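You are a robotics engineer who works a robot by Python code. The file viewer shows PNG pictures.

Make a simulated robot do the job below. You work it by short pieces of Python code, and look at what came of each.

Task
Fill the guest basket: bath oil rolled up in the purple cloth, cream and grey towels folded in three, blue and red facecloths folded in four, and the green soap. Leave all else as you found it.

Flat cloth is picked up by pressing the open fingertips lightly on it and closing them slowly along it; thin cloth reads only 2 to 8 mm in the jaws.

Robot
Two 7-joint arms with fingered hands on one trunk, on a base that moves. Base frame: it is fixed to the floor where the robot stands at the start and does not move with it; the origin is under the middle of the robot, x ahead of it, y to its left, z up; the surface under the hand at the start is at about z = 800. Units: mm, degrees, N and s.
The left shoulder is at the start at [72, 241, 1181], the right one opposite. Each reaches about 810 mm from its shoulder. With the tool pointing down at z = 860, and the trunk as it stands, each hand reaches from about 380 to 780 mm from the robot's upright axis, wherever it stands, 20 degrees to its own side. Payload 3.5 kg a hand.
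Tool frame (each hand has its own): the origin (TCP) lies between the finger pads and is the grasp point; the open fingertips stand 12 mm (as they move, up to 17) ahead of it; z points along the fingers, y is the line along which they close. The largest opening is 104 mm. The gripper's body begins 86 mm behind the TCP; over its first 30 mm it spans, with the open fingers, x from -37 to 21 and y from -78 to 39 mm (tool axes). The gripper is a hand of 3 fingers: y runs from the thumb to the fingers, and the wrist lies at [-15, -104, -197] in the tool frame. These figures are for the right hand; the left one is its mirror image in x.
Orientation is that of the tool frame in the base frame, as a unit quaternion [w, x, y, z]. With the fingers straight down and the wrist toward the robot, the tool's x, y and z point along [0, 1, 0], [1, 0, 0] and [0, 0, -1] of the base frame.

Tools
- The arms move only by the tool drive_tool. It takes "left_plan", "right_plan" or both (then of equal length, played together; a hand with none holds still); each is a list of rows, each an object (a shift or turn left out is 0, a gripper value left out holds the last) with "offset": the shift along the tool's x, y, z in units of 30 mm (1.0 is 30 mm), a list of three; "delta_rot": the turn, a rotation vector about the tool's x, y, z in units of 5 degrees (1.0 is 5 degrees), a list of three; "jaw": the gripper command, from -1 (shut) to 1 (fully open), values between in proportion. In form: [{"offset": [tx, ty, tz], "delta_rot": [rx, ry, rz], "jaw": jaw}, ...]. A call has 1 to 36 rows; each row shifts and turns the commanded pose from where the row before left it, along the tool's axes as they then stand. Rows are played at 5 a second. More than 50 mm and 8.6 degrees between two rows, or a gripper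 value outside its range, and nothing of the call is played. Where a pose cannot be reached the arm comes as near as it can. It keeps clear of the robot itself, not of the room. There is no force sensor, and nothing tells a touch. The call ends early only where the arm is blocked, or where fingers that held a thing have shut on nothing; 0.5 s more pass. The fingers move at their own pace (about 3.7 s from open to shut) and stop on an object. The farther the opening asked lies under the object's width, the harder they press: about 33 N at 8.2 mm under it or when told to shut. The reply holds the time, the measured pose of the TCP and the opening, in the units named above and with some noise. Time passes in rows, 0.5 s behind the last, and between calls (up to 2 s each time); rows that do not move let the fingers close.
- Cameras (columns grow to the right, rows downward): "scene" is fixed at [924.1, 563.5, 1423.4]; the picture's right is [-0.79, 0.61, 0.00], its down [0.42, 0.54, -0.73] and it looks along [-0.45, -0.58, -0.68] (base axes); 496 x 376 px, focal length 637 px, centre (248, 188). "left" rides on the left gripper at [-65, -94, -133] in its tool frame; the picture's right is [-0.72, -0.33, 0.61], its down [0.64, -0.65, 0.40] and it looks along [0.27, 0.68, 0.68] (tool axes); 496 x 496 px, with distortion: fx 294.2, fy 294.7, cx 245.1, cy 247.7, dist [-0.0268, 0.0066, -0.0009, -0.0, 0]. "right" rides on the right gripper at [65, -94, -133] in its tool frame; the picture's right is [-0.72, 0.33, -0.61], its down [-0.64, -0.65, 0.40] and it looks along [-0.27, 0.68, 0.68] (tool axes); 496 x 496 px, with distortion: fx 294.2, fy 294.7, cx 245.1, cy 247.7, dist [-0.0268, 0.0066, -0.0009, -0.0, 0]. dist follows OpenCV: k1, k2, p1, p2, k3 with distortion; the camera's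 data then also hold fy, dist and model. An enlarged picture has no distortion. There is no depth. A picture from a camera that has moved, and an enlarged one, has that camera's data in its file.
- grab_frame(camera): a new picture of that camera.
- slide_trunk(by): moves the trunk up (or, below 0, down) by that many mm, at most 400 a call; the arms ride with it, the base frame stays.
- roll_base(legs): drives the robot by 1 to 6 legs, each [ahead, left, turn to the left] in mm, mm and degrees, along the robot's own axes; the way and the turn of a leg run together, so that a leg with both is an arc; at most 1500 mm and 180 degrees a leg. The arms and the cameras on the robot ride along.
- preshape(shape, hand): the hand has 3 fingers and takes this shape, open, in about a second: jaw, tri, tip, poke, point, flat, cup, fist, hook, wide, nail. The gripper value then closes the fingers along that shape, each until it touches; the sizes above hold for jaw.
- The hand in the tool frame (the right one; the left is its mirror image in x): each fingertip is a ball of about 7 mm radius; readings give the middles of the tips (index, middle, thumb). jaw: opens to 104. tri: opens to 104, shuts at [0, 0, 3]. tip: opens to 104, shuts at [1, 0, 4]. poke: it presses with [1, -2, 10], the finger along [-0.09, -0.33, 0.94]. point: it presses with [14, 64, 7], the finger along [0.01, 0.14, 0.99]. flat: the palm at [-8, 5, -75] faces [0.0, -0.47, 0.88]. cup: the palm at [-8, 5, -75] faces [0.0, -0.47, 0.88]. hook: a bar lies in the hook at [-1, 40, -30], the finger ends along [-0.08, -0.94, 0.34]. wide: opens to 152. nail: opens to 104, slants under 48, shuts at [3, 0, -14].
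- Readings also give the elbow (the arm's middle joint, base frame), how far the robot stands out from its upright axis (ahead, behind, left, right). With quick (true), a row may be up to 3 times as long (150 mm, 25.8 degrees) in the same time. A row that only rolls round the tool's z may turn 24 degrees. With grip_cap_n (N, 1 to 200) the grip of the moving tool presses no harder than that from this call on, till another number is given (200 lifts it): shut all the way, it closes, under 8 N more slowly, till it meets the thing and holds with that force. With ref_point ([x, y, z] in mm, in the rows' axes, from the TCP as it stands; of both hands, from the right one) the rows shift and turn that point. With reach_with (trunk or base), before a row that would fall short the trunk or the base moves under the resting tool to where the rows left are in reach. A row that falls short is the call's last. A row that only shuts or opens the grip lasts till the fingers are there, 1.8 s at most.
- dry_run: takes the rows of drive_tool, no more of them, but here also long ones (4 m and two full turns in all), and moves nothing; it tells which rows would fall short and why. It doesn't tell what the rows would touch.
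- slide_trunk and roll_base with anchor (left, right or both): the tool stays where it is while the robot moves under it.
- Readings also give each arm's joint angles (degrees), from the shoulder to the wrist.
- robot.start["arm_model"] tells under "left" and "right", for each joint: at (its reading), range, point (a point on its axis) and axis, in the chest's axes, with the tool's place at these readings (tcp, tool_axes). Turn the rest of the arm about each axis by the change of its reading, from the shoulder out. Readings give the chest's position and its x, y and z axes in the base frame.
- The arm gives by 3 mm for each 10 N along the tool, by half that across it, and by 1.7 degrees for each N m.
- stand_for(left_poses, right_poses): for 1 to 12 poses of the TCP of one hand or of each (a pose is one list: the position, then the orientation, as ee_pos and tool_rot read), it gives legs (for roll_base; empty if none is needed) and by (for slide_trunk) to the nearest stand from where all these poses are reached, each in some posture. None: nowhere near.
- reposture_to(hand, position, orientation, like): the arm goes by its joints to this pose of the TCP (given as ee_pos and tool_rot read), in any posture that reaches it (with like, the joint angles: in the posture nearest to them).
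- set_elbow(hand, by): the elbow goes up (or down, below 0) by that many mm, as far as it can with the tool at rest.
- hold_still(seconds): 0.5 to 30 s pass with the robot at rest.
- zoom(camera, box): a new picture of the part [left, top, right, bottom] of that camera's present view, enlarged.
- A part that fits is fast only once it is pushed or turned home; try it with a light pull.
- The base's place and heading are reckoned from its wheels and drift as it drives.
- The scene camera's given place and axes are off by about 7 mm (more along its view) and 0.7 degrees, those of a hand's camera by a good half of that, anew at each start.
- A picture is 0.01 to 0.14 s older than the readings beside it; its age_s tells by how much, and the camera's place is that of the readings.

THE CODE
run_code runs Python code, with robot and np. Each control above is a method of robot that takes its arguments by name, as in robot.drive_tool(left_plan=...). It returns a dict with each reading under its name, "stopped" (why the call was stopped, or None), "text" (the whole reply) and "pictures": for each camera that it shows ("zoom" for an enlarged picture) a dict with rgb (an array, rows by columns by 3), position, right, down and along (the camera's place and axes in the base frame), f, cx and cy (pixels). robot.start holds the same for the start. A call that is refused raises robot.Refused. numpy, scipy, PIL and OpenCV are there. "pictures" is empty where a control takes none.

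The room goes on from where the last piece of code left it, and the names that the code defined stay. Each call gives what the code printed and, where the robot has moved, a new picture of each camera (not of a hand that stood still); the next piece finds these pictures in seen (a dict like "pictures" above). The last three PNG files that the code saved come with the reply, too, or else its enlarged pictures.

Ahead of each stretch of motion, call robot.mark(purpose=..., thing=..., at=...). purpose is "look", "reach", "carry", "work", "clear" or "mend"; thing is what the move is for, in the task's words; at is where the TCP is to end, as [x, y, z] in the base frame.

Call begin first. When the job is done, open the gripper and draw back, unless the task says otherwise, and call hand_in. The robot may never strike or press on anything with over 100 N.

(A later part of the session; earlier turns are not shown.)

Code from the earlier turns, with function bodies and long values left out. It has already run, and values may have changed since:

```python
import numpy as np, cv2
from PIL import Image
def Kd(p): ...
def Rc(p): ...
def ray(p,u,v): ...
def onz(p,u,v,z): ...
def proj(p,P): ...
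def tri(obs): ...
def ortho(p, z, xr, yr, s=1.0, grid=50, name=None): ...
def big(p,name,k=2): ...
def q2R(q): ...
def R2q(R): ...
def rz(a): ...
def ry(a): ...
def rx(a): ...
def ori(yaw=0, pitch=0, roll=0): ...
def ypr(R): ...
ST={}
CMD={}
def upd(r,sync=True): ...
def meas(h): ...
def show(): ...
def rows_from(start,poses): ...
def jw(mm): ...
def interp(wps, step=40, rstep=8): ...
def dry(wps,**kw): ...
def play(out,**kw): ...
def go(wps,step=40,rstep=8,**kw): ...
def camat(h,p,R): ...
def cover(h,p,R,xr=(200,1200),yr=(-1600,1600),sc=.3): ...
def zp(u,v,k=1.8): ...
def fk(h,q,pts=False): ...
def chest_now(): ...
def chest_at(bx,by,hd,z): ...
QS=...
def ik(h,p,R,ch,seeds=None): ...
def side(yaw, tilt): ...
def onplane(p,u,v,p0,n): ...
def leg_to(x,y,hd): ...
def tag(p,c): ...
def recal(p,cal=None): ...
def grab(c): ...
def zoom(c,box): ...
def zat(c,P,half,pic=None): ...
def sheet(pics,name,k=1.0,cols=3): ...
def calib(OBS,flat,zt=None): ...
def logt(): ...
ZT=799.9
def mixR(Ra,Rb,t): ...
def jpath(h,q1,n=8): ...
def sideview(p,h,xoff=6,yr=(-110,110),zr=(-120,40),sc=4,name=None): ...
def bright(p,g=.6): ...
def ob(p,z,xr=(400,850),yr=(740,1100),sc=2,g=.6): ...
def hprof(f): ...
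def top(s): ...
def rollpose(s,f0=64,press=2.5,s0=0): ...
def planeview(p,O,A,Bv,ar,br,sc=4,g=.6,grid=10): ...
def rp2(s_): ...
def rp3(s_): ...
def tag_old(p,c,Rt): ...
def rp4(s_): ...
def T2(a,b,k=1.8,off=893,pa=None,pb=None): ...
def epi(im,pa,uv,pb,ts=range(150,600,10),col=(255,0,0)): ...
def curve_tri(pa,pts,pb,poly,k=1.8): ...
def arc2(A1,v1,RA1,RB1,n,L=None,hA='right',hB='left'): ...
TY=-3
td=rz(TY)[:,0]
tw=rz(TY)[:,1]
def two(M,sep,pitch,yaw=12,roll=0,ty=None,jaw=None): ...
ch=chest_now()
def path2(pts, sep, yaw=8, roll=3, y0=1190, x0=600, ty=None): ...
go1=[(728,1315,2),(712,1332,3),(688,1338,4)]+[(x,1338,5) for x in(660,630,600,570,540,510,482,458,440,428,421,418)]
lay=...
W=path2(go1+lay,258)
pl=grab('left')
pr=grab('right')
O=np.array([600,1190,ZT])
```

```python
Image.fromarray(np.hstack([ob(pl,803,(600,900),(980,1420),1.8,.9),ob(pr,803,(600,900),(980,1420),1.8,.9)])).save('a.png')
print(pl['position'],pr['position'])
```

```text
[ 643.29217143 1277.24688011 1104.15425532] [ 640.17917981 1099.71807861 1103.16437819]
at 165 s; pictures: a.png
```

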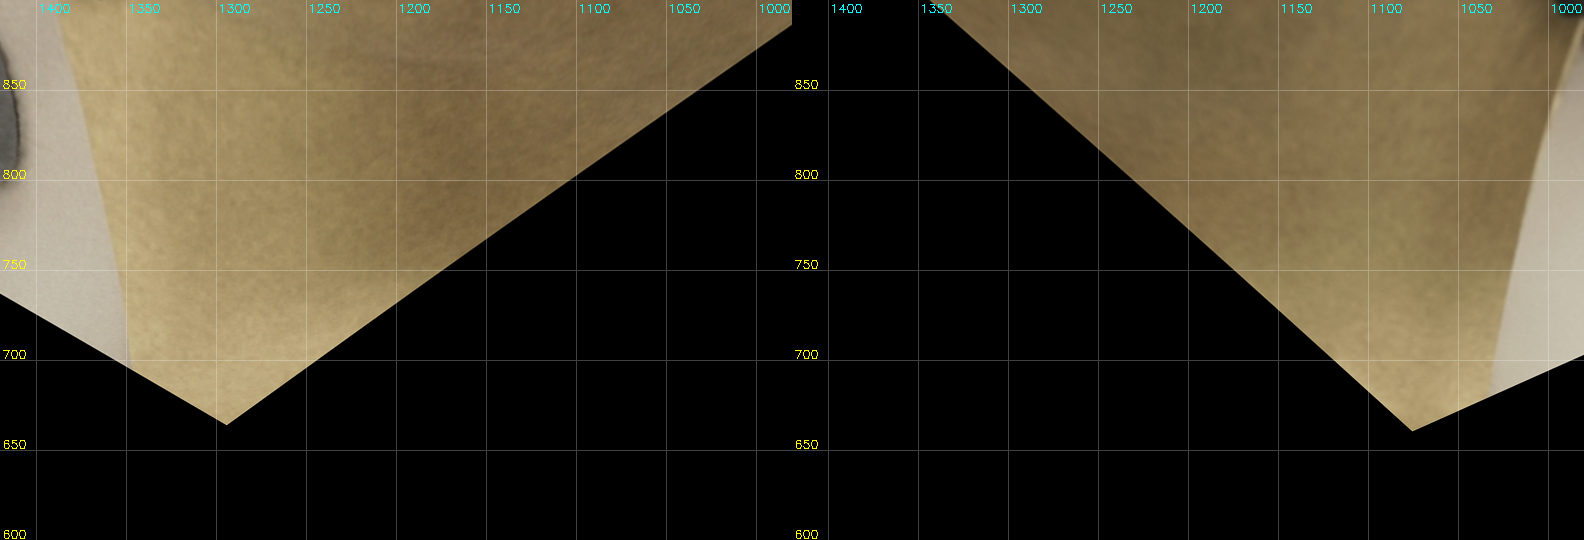

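```python
robot.mark(purpose='work',thing='cream towel: fold the far third over',at=[642,1188,830])
pts=[(782,984,10),(802,984,11),(822,984,12),(836,983,13),(832,974,14),(815,966,16),(795,959,19),(772,951,22),(748,939,26),(724,923,30),(701,903,34),(680,881,38),(662,859,42),(650,843,44),(643,832,45)]
W=path2(pts,258,yaw=6,roll=0)
print(dry(W[3::2]+[W[-1]]))
r=go(W,step=45); show()
pl=grab('left');pr=grab('right')
sheet([bright(pl,.9),bright(pr,.9)],'a.png',1.6,2)
```

```text
every row is in reach
left fingertips at the last pose, as now bent (base frame): [[654.0, 1314.0, 832.0], [655.0, 1327.0, 832.0], [646.0, 1321.0, 823.0]]
right fingertips at the last pose, as now bent (base frame): [[644.0, 1065.0, 836.0], [645.0, 1049.0, 836.0], [633.0, 1058.0, 827.0]]
left [ 648.4 1317.6  831.6] ypr [-8.6 44.8 -0.4] open 0.0 jaw q [52.8, 34.1, -99.1, 94.3, -45.2, -66.9, 116.0] elb [367.0, 1595.0, 1041.0]
right [ 635.3 1059.2  831.8] ypr [ 2.6 45.1  0.3] open 7.2 jaw q [52.2, 35.5, -98.3, 94.4, -46.5, -65.5, 116.7] elb [319.0, 818.0, 1041.9]
base [100.3, 1224.3, -3.3] trunk [-323.0, 431.0] chest [135.7, 1221.1, 1229.3] t 169.3 stopped None
at 169 s; pictures: scene, right, left, a.png
```

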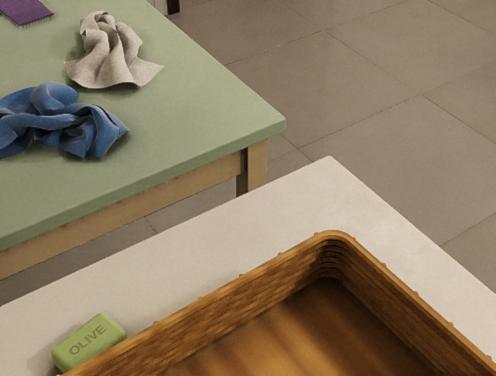

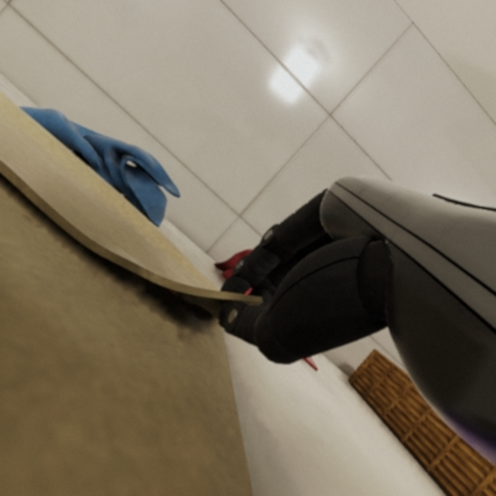

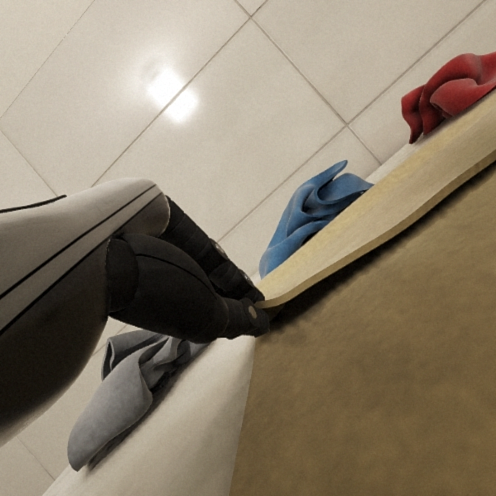

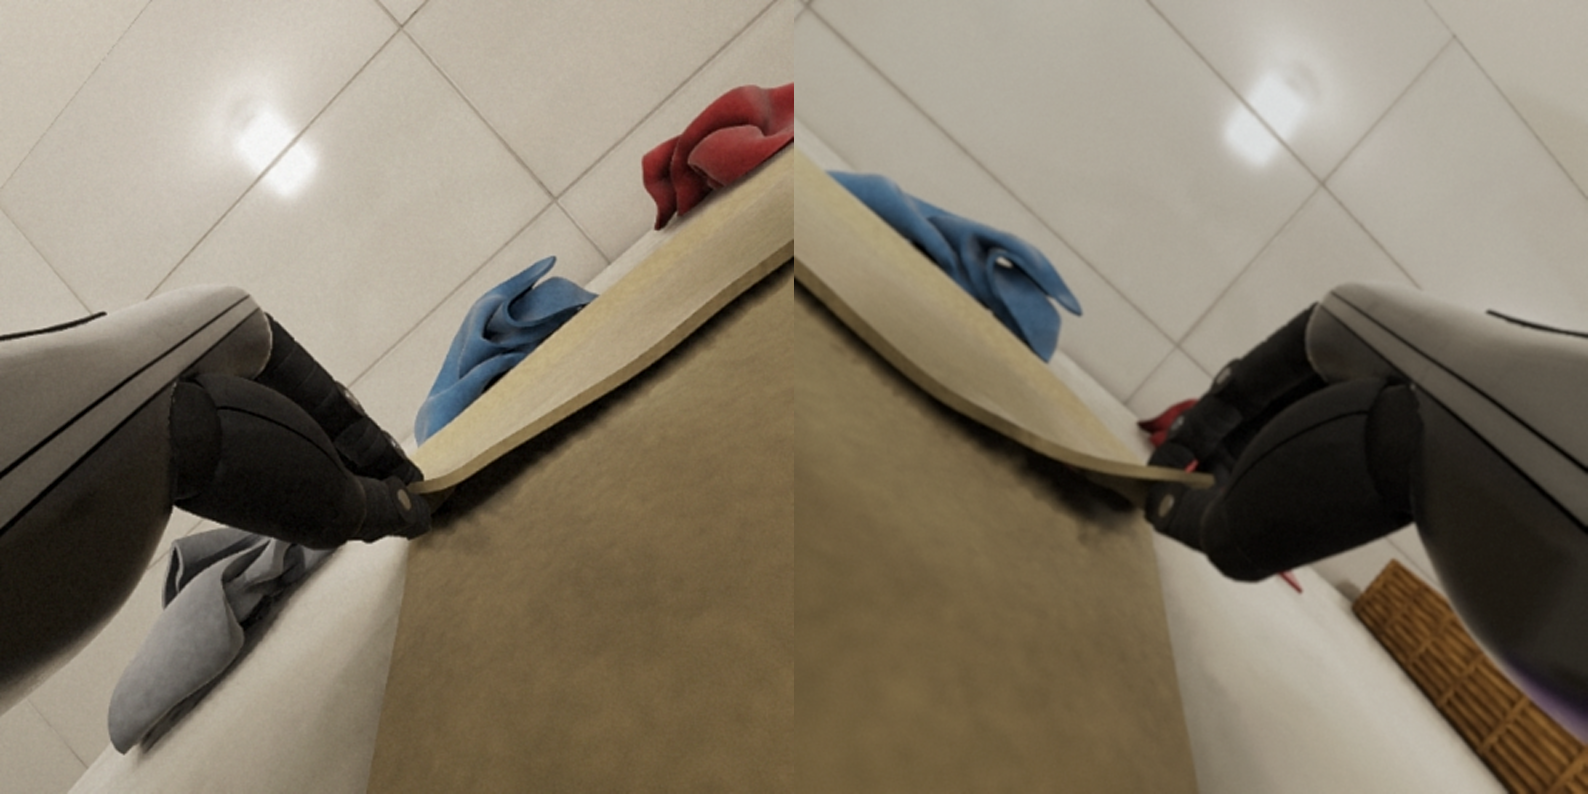

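```python
Image.fromarray(np.hstack([ob(pl,804,(480,720),(1220,1420),3,.8),ob(pr,804,(480,720),(980,1180),3,.8)])).save('a.png')
```

```text
at 169 s; pictures: a.png
```

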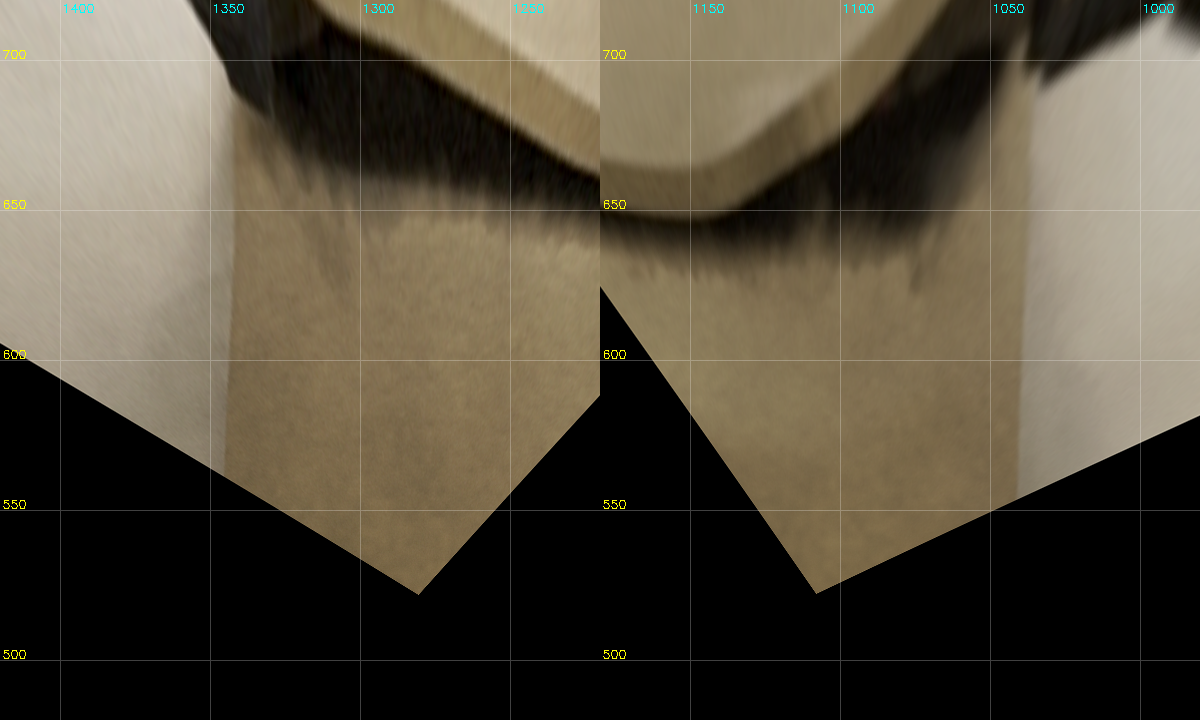

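```python
robot.mark(purpose='clear',thing='cream towel',at=[600,1190,860])
r=go([{'right':(None,None,jw(24)),'left':(None,None,jw(24))}]); print(ST['left_opening'],ST['right_opening'])
W=path2([(625,836,45),(605,846,43)],262,yaw=6,roll=0)
r=go(W,step=12)
robot.mark(purpose='reach',thing="cream towel's near hem",at=[450,1195,815])
W=[two([540,1193,910],270,20,12,jaw=jw(44)),two([470,1197,970],280,-4,20)]
print(dry(W))
r=go(W,step=30); show()
pl=grab('left');pr=grab('right')
Image.fromarray(np.hstack([ob(pl,806,(360,880),(980,1420),1.8,.9),ob(pr,806,(360,880),(980,1420),1.8,.9)])).save('a.png')
```

```text
23.9 23.9
every row is in reach
left fingertips at the last pose, as now bent (base frame): [[491.0, 1325.0, 964.0], [499.0, 1340.0, 964.0], [458.0, 1345.0, 968.0]]
right fingertips at the last pose, as now bent (base frame): [[478.0, 1068.0, 964.0], [483.0, 1052.0, 964.0], [443.0, 1051.0, 968.0]]
left [ 476.6 1337.9  969.9] ypr [-22.9  -3.9   0.1] open 42.2 jaw q [83.4, 51.5, -90.1, 141.3, 45.6, -79.3, 73.1] elb [386.0, 1666.0, 1181.0]
right [ 461.3 1057.2  970. ] ypr [17.2 -3.9  0.1] open 42.2 jaw q [83.8, 54.2, -90.4, 141.6, 46.2, -76.9, 71.0] elb [324.0, 741.0, 1184.0]
base [100.2, 1224.3, -3.3] trunk [-323.0, 431.0] chest [135.5, 1221.3, 1229.6] t 173.8 stopped None
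at 174 s; pictures: scene, right, left, a.png
```

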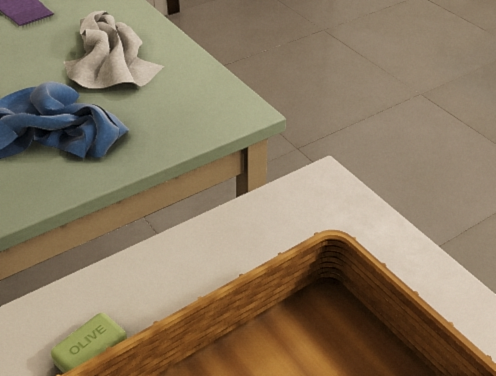

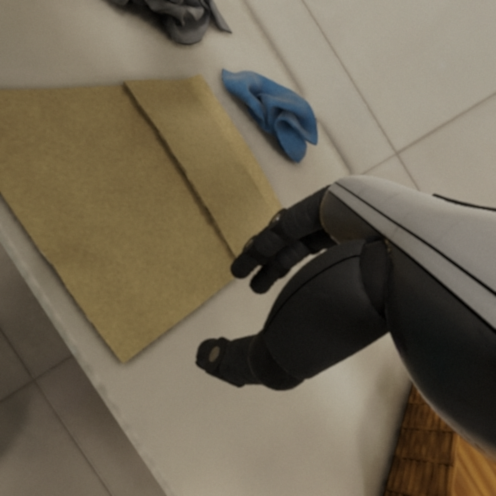

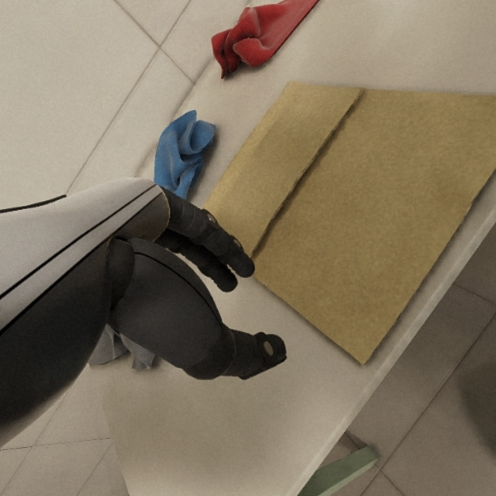

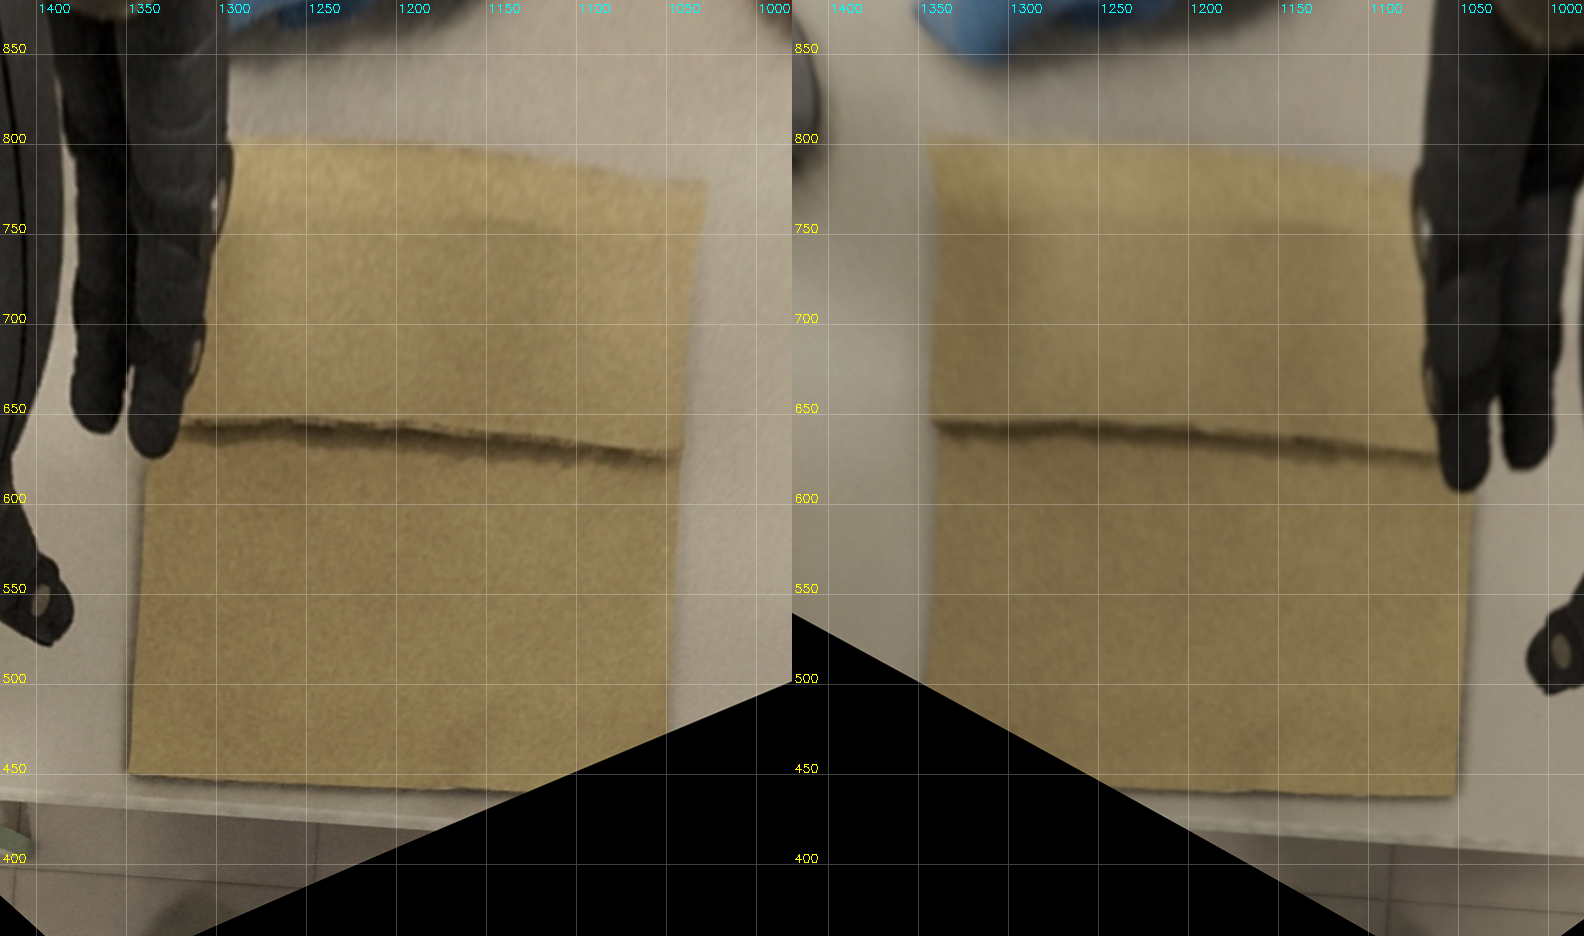

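```python
hemL=np.array([449.5,1349,0]);hemR=np.array([438,1052,0]);hm=(hemL+hemR)/2;hv=(hemL-hemR);HY=-np.degrees(np.arctan2(hv[0],hv[1]));print(HY,np.linalg.norm(hv))
hd_=rz(HY)[:,0];sep=np.linalg.norm(hv)-44
Mp=hm+hd_*18
W=[two(Mp+[0,0,850],sep,4,4,0,HY,jw(42)),two(Mp+[0,0,820],sep,4,4,0,HY)]
print(dry(W+[two(Mp+[0,0,812],sep,4,4,0,HY)]))
r=go(W,step=25,grip_cap_n=15)
r=go([two(Mp+[0,0,812],sep,4,4,0,HY)],step=4); show()
def both(j,n=1): return {'right':(None,None,j),'left':(None,None,j),'n':n}
def tips(): print('L',ST['left_opening'],ST['left_fingertips'],'R',ST['right_opening'],ST['right_fingertips'])
def pinchpics(name='a.png',half=60,k=1.5,g=.75):
    sheet([bright(zat(h,meas(h)[0],half),g) for h in('left','right')],name,k,2)
r=go([both(jw(35)),both(jw(28))]); tips(); pinchpics('a.png')
```

```text
-2.217415716103617 297.22255970905036
every row is in reach
left fingertips at the last pose, as now bent (base frame): [[494.0, 1318.0, 810.0], [496.0, 1335.0, 810.0], [436.0, 1330.0, 807.0]]
right fingertips at the last pose, as now bent (base frame): [[486.0, 1080.0, 810.0], [486.0, 1063.0, 810.0], [428.0, 1073.0, 807.0]]
left [ 465.8 1327.1  814.4] ypr [-6.6  3.9  0.1] open 41.8 jaw q [58.6, 41.1, -103.4, 128.0, 2.2, -83.6, 97.4] elb [369.0, 1626.0, 1072.0]
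right [ 456.5 1073.7  814. ] ypr [1.9 4.  0.3] open 41.8 jaw q [59.3, 43.0, -103.6, 127.8, 2.2, -79.9, 96.1] elb [319.0, 784.0, 1077.0]
base [100.3, 1224.3, -3.3] trunk [-323.0, 431.0] chest [135.1, 1221.2, 1229.3] t 176.7 stopped None
L 22.4 [[-6.1, 11.8, 2.3], [11.5, 17.1, 2.0], [-0.2, -6.9, -0.8]] R 22.0 [[6.3, 12.4, 0.9], [-10.9, 17.2, 2.6], [0.6, -6.8, -0.4]]
at 179 s; pictures: scene, right, left, a.png
```

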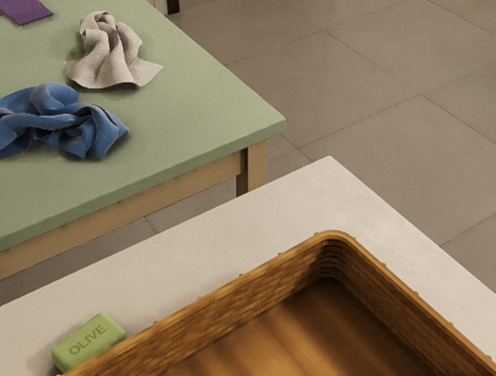

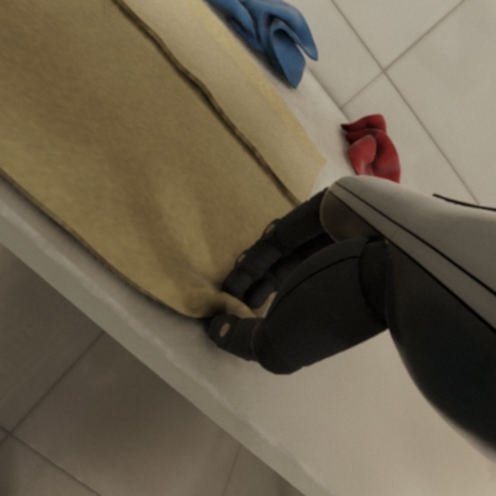

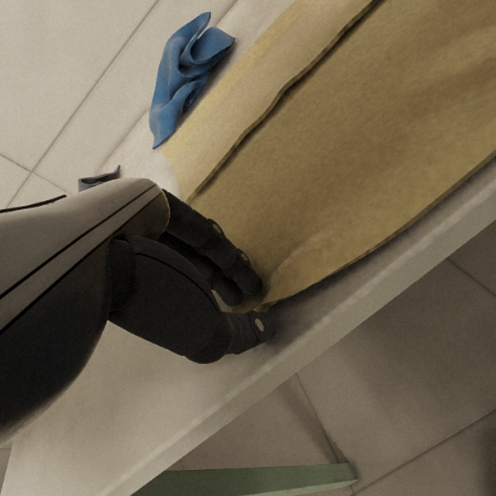

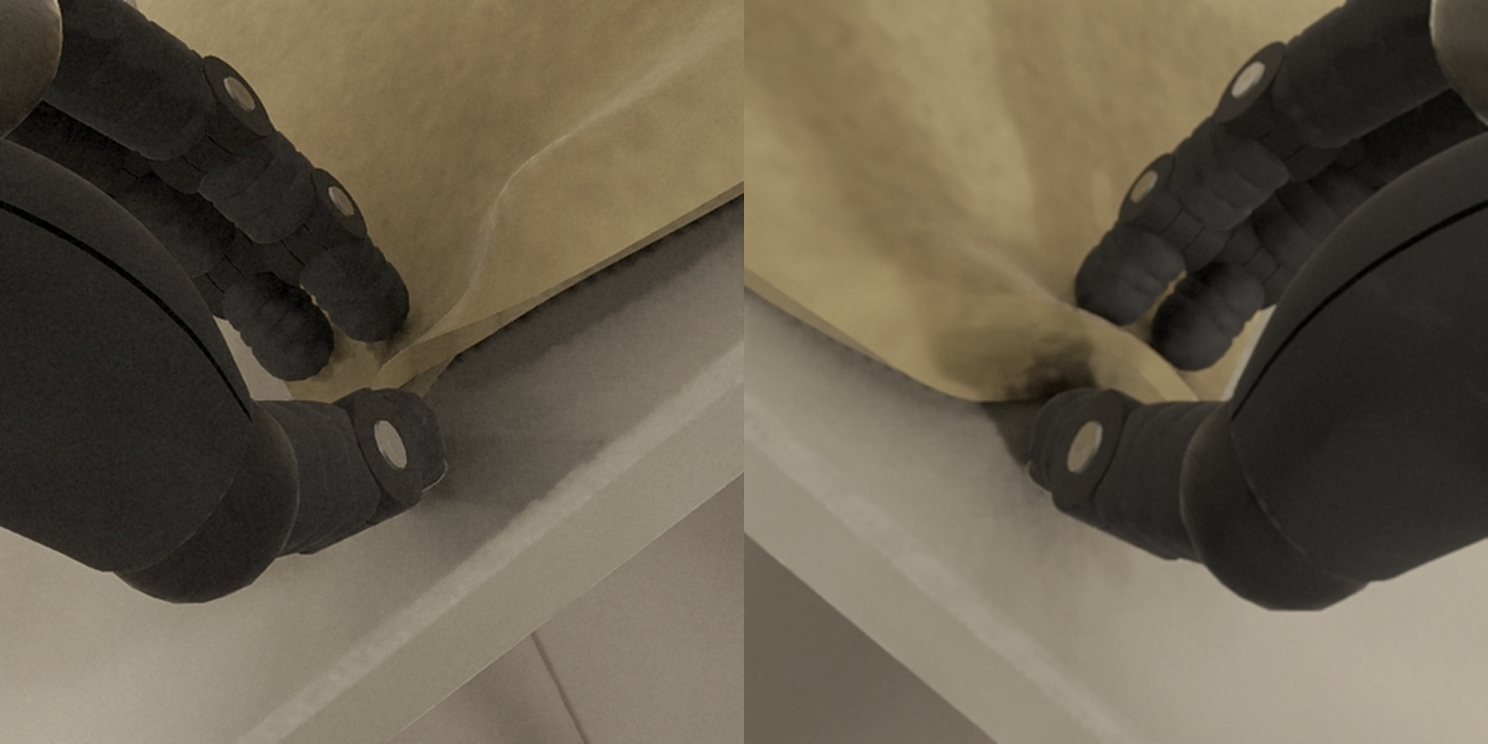

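```python
r=go([both(-1,2)]); tips()
robot.mark(purpose='work',thing='cream towel: fold the near third over',at=[765,1185,845])
r=go([two(Mp+[0,0,822],sep,4,4,0,HY),two(Mp+[6,0,850],sep,4,4,0,HY)],step=9); tips(); pinchpics('a.png',80)
```

```text
L 10.3 [[-5.3, 10.4, 2.7], [11.2, 8.4, 1.4], [-1.3, -6.1, 1.4]] R 11.8 [[6.4, 8.8, 3.1], [-10.5, 11.9, 3.2], [1.3, -7.1, 0.9]]
L 4.9 [[-4.9, 10.0, 4.0], [10.6, 5.1, 1.0], [0.1, -6.1, 2.3]] R 8.7 [[6.4, 8.8, 3.1], [-10.1, 9.9, 3.0], [1.3, -7.1, 0.9]]
at 181 s; pictures: scene, right, left, a.png
```

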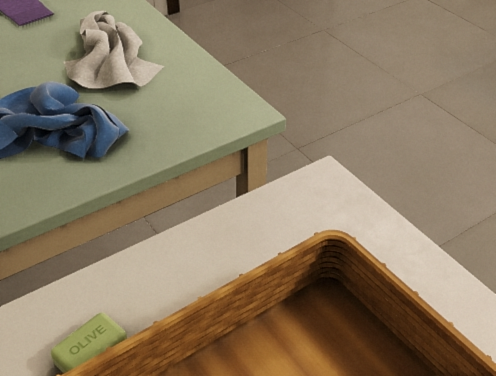

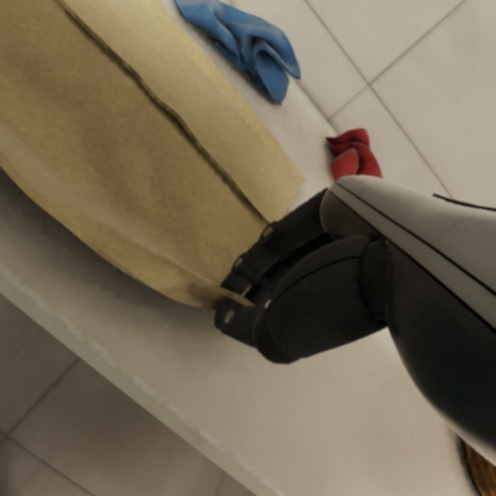

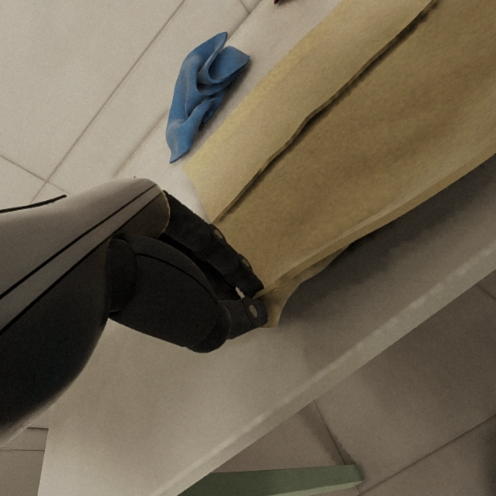

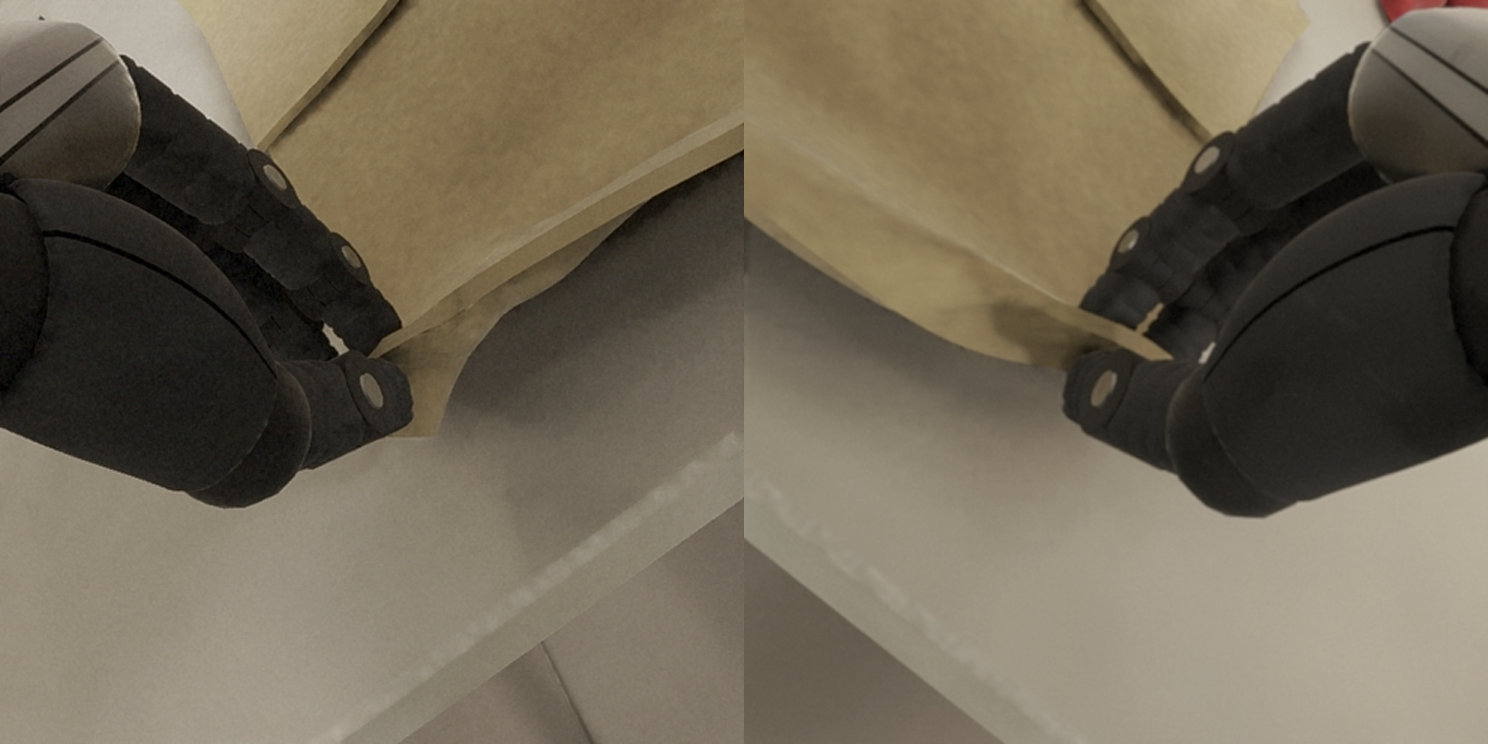

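```python
pl=grab('left');pr=grab('right')
Image.fromarray(np.vstack([np.hstack([ob(pl,zz,(400,830),(980,1420),1.6,.9),ob(pr,zz,(400,830),(980,1420),1.6,.9)]) for zz in(809,818)])).save('a.png')
```

```text
at 181 s; pictures: a.png
```

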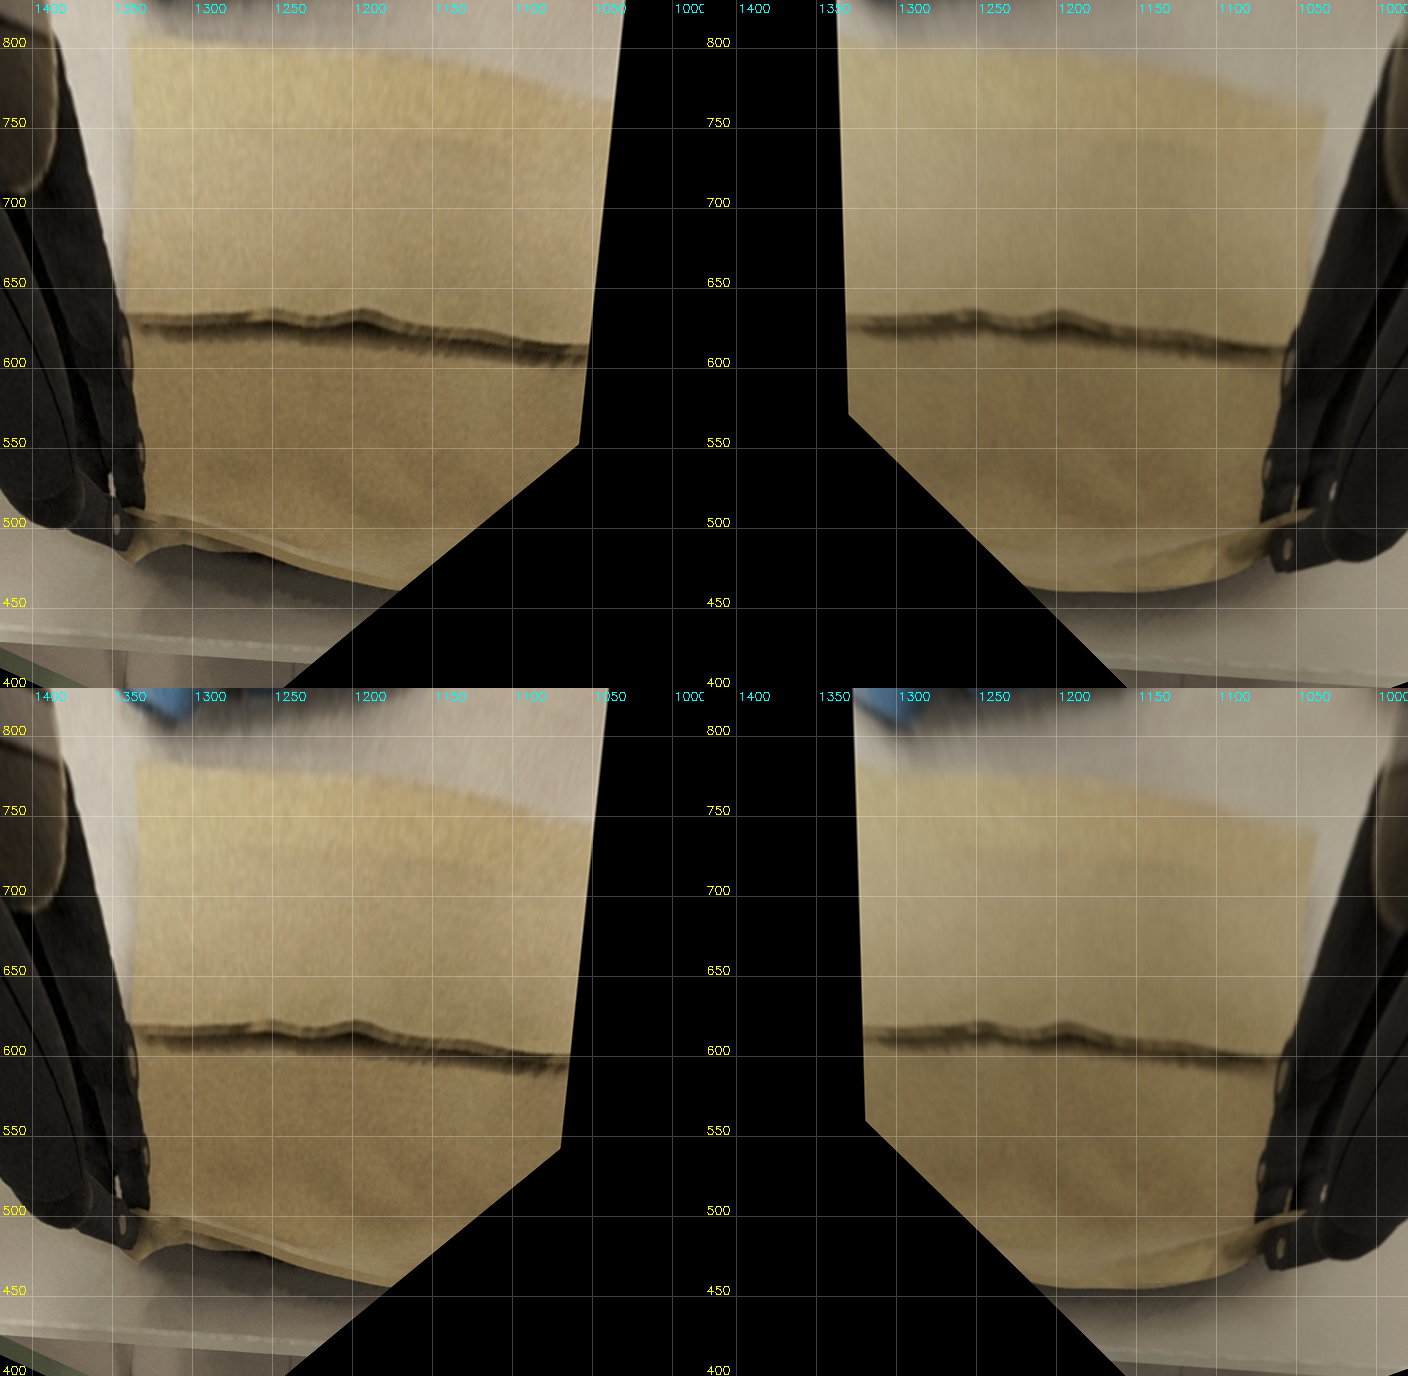

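```python
def foldpath(pts,sep,y0,ty0,ty1,yaw=4,x0=600,tline=-2.5):
    W=[]
    for i,(x,z_,pt) in enumerate(pts):
        t=(i+1)/len(pts);W.append(two([x,y0+(x-x0)*np.tan(np.radians(tline)),z_],sep,pt,yaw,0,ty0+(ty1-ty0)*t))
    return W
pts=[(478,875,3),(496,900,2),(521,922,1),(550,937,0),(582,945,-2),(614,944,-4),(645,935,-6),(673,919,-8),(696,897,-10),(713,872,-11),(723,851,-12),(727,838,-12)]
W=foldpath(pts,sep,1195,HY,-4.3)
print(dry(W[2::3]))
r=go(W,step=45); show(); tips()
pl=grab('left');pr=grab('right')
sheet([bright(pl,.9),bright(pr,.9)],'a.png',1.6,2)
```

```text
every row is in reach
left fingertips at the last pose, as now bent (base frame): [[744.0, 1310.0, 832.0], [742.0, 1327.0, 836.0], [729.0, 1317.0, 837.0]]
right fingertips at the last pose, as now bent (base frame): [[726.0, 1069.0, 833.0], [726.0, 1053.0, 833.0], [710.0, 1064.0, 838.0]]
left [ 734.8 1316.6  837.8] ypr [ -8.1 -12.   -0.2] open 4.2 jaw q [75.5, 14.4, -85.2, 50.0, 59.4, -56.1, 38.0] elb [452.0, 1492.0, 1123.0]
right [ 717.3 1063.1  837.7] ypr [ -0.3 -12.    0.1] open 4.6 jaw q [75.7, 14.6, -86.1, 51.7, 58.3, -56.9, 42.1] elb [420.0, 916.0, 1124.0]
base [100.3, 1224.3, -3.3] trunk [-323.0, 431.0] chest [135.6, 1221.3, 1229.3] t 184.1 stopped None
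L 4.2 [[-6.2, 9.8, 4.3], [11.3, 4.1, 2.1], [-0.9, -6.3, 2.2]] R 4.6 [[6.7, 8.1, 4.1], [-10.9, 7.7, 3.3], [0.5, -8.2, 1.3]]
at 184 s; pictures: scene, right, left, a.png
```

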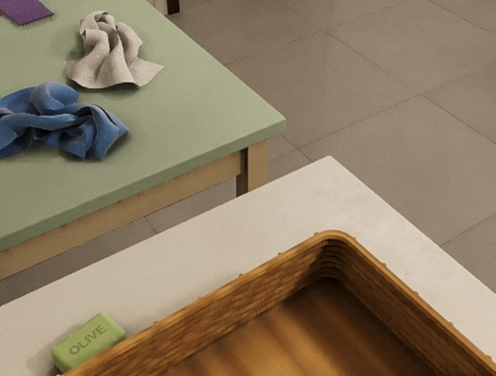

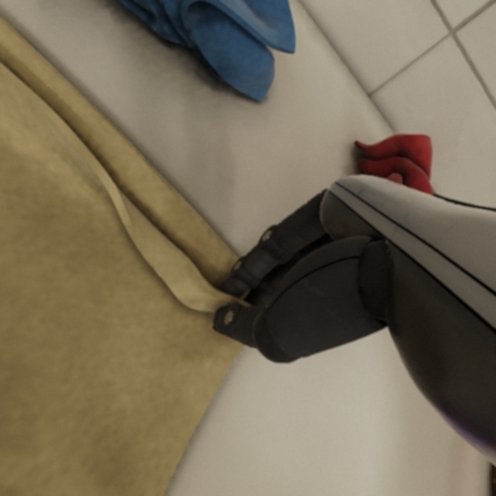

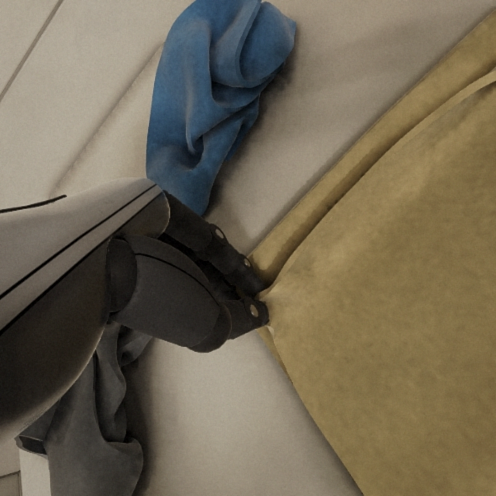

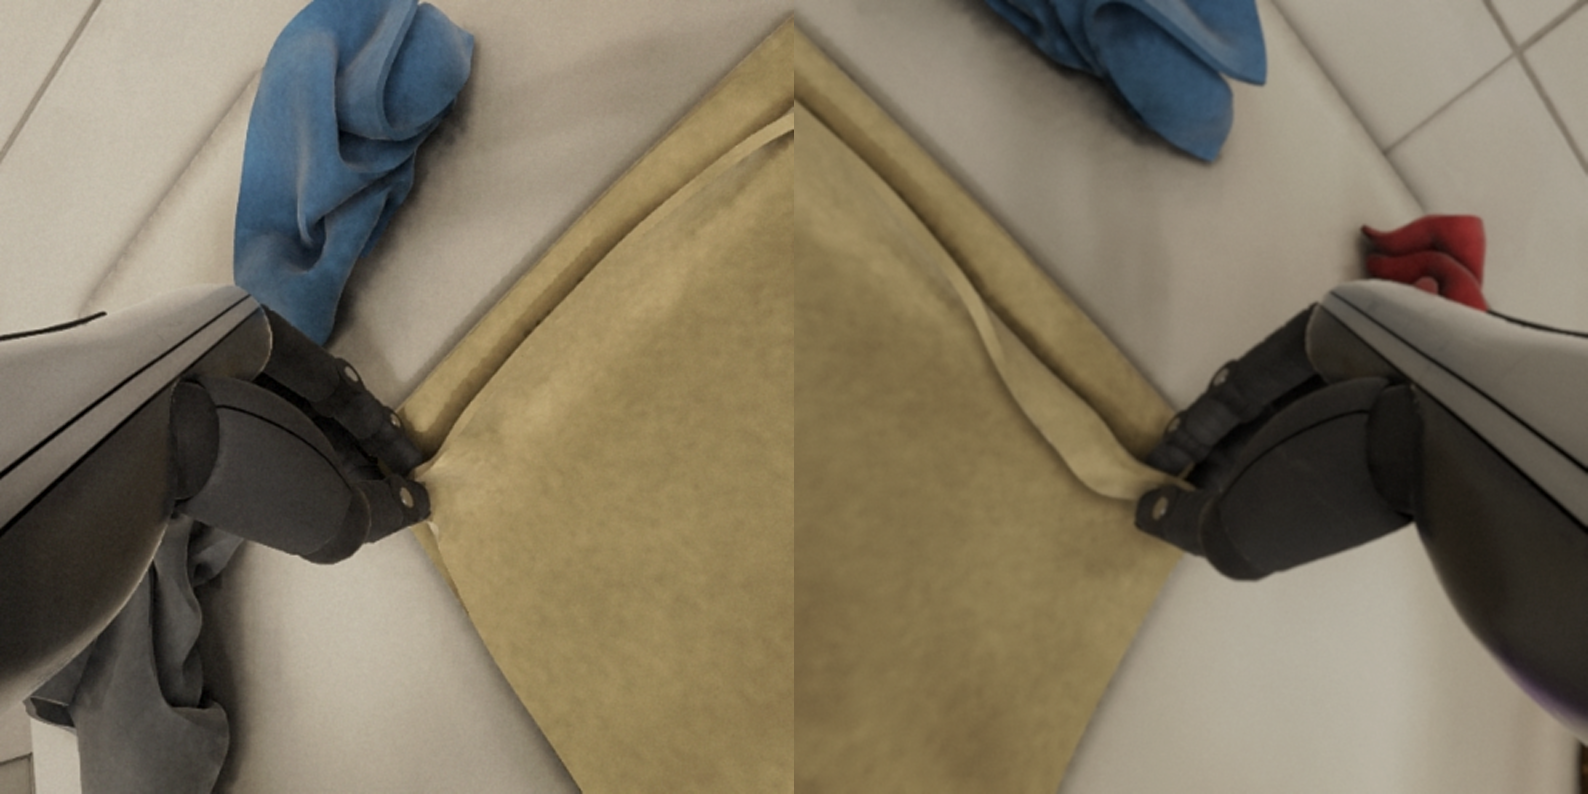

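```python
Image.fromarray(np.vstack([np.hstack([ob(pl,zz,(620,830),(980,1420),1.9,.9),ob(pr,zz,(620,830),(980,1420),1.9,.9)]) for zz in(812,826)])).save('a.png')
```

```text
at 184 s; pictures: a.png
```

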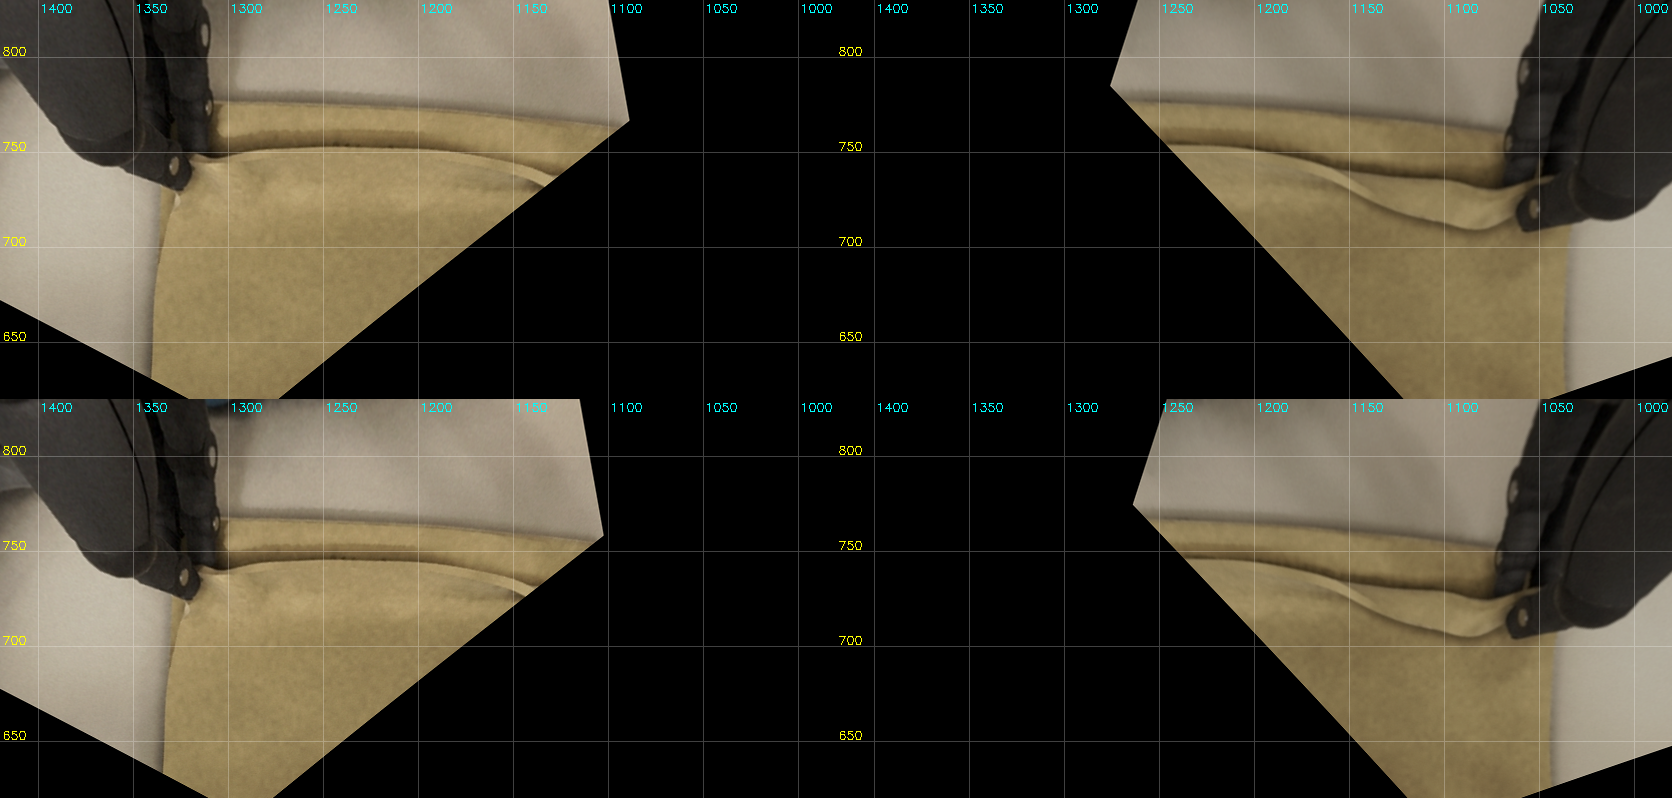

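```python
L_,R_=CMD['left'][0].copy(),CMD['right'][0].copy()
r=go([{'left':(L_+[10,0,-2],None),'right':(R_+[7,0,-2],None)}],step=6)
robot.mark(purpose='clear',thing='cream towel',at=[740,1188,920])
r=go([both(jw(22))]); tips()
W=[{'left':(L_+[18,0,14],None),'right':(R_+[15,0,14],None),'step':8},{'left':(L_+[32,0,40],ori(-8,-5)),'right':(R_+[29,0,40],ori(0,-5)),'step':14},dict(two([700,1186,935],240,-6,12,jaw=jw(56)),step=25)]
r=go(W); show()
pl=grab('left');pr=grab('right')
sheet([bright(pl,.9),bright(pr,.9)],'a.png',1.6,2)
Image.fromarray(np.hstack([ob(pl,815,(560,830),(980,1420),1.9,.9),ob(pr,815,(560,830),(980,1420),1.9,.9)])).save('b.png')
```

```text
L 23.2 [[-6.2, 17.8, 3.6], [10.6, 17.5, 4.1], [-0.8, -19.0, 2.4]] R 22.4 [[6.4, 18.6, 3.9], [-11.3, 18.4, 3.4], [0.2, -18.6, 1.9]]
left [ 705.5 1307.6  934.7] ypr [-14.9  -6.   -0. ] open 54.3 jaw q [83.0, 27.2, -85.3, 79.9, 56.5, -63.8, 46.7] elb [449.0, 1557.0, 1164.0]
right [ 692.9 1065.9  934.4] ypr [ 8.9 -5.7 -0. ] open 54.0 jaw q [83.2, 28.2, -85.8, 80.2, 57.1, -62.8, 45.9] elb [408.0, 848.0, 1166.0]
base [100.3, 1224.3, -3.3] trunk [-323.0, 431.0] chest [136.0, 1221.1, 1229.2] t 188.9 stopped None
at 189 s; pictures: scene, right, left, a.png, b.png
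```

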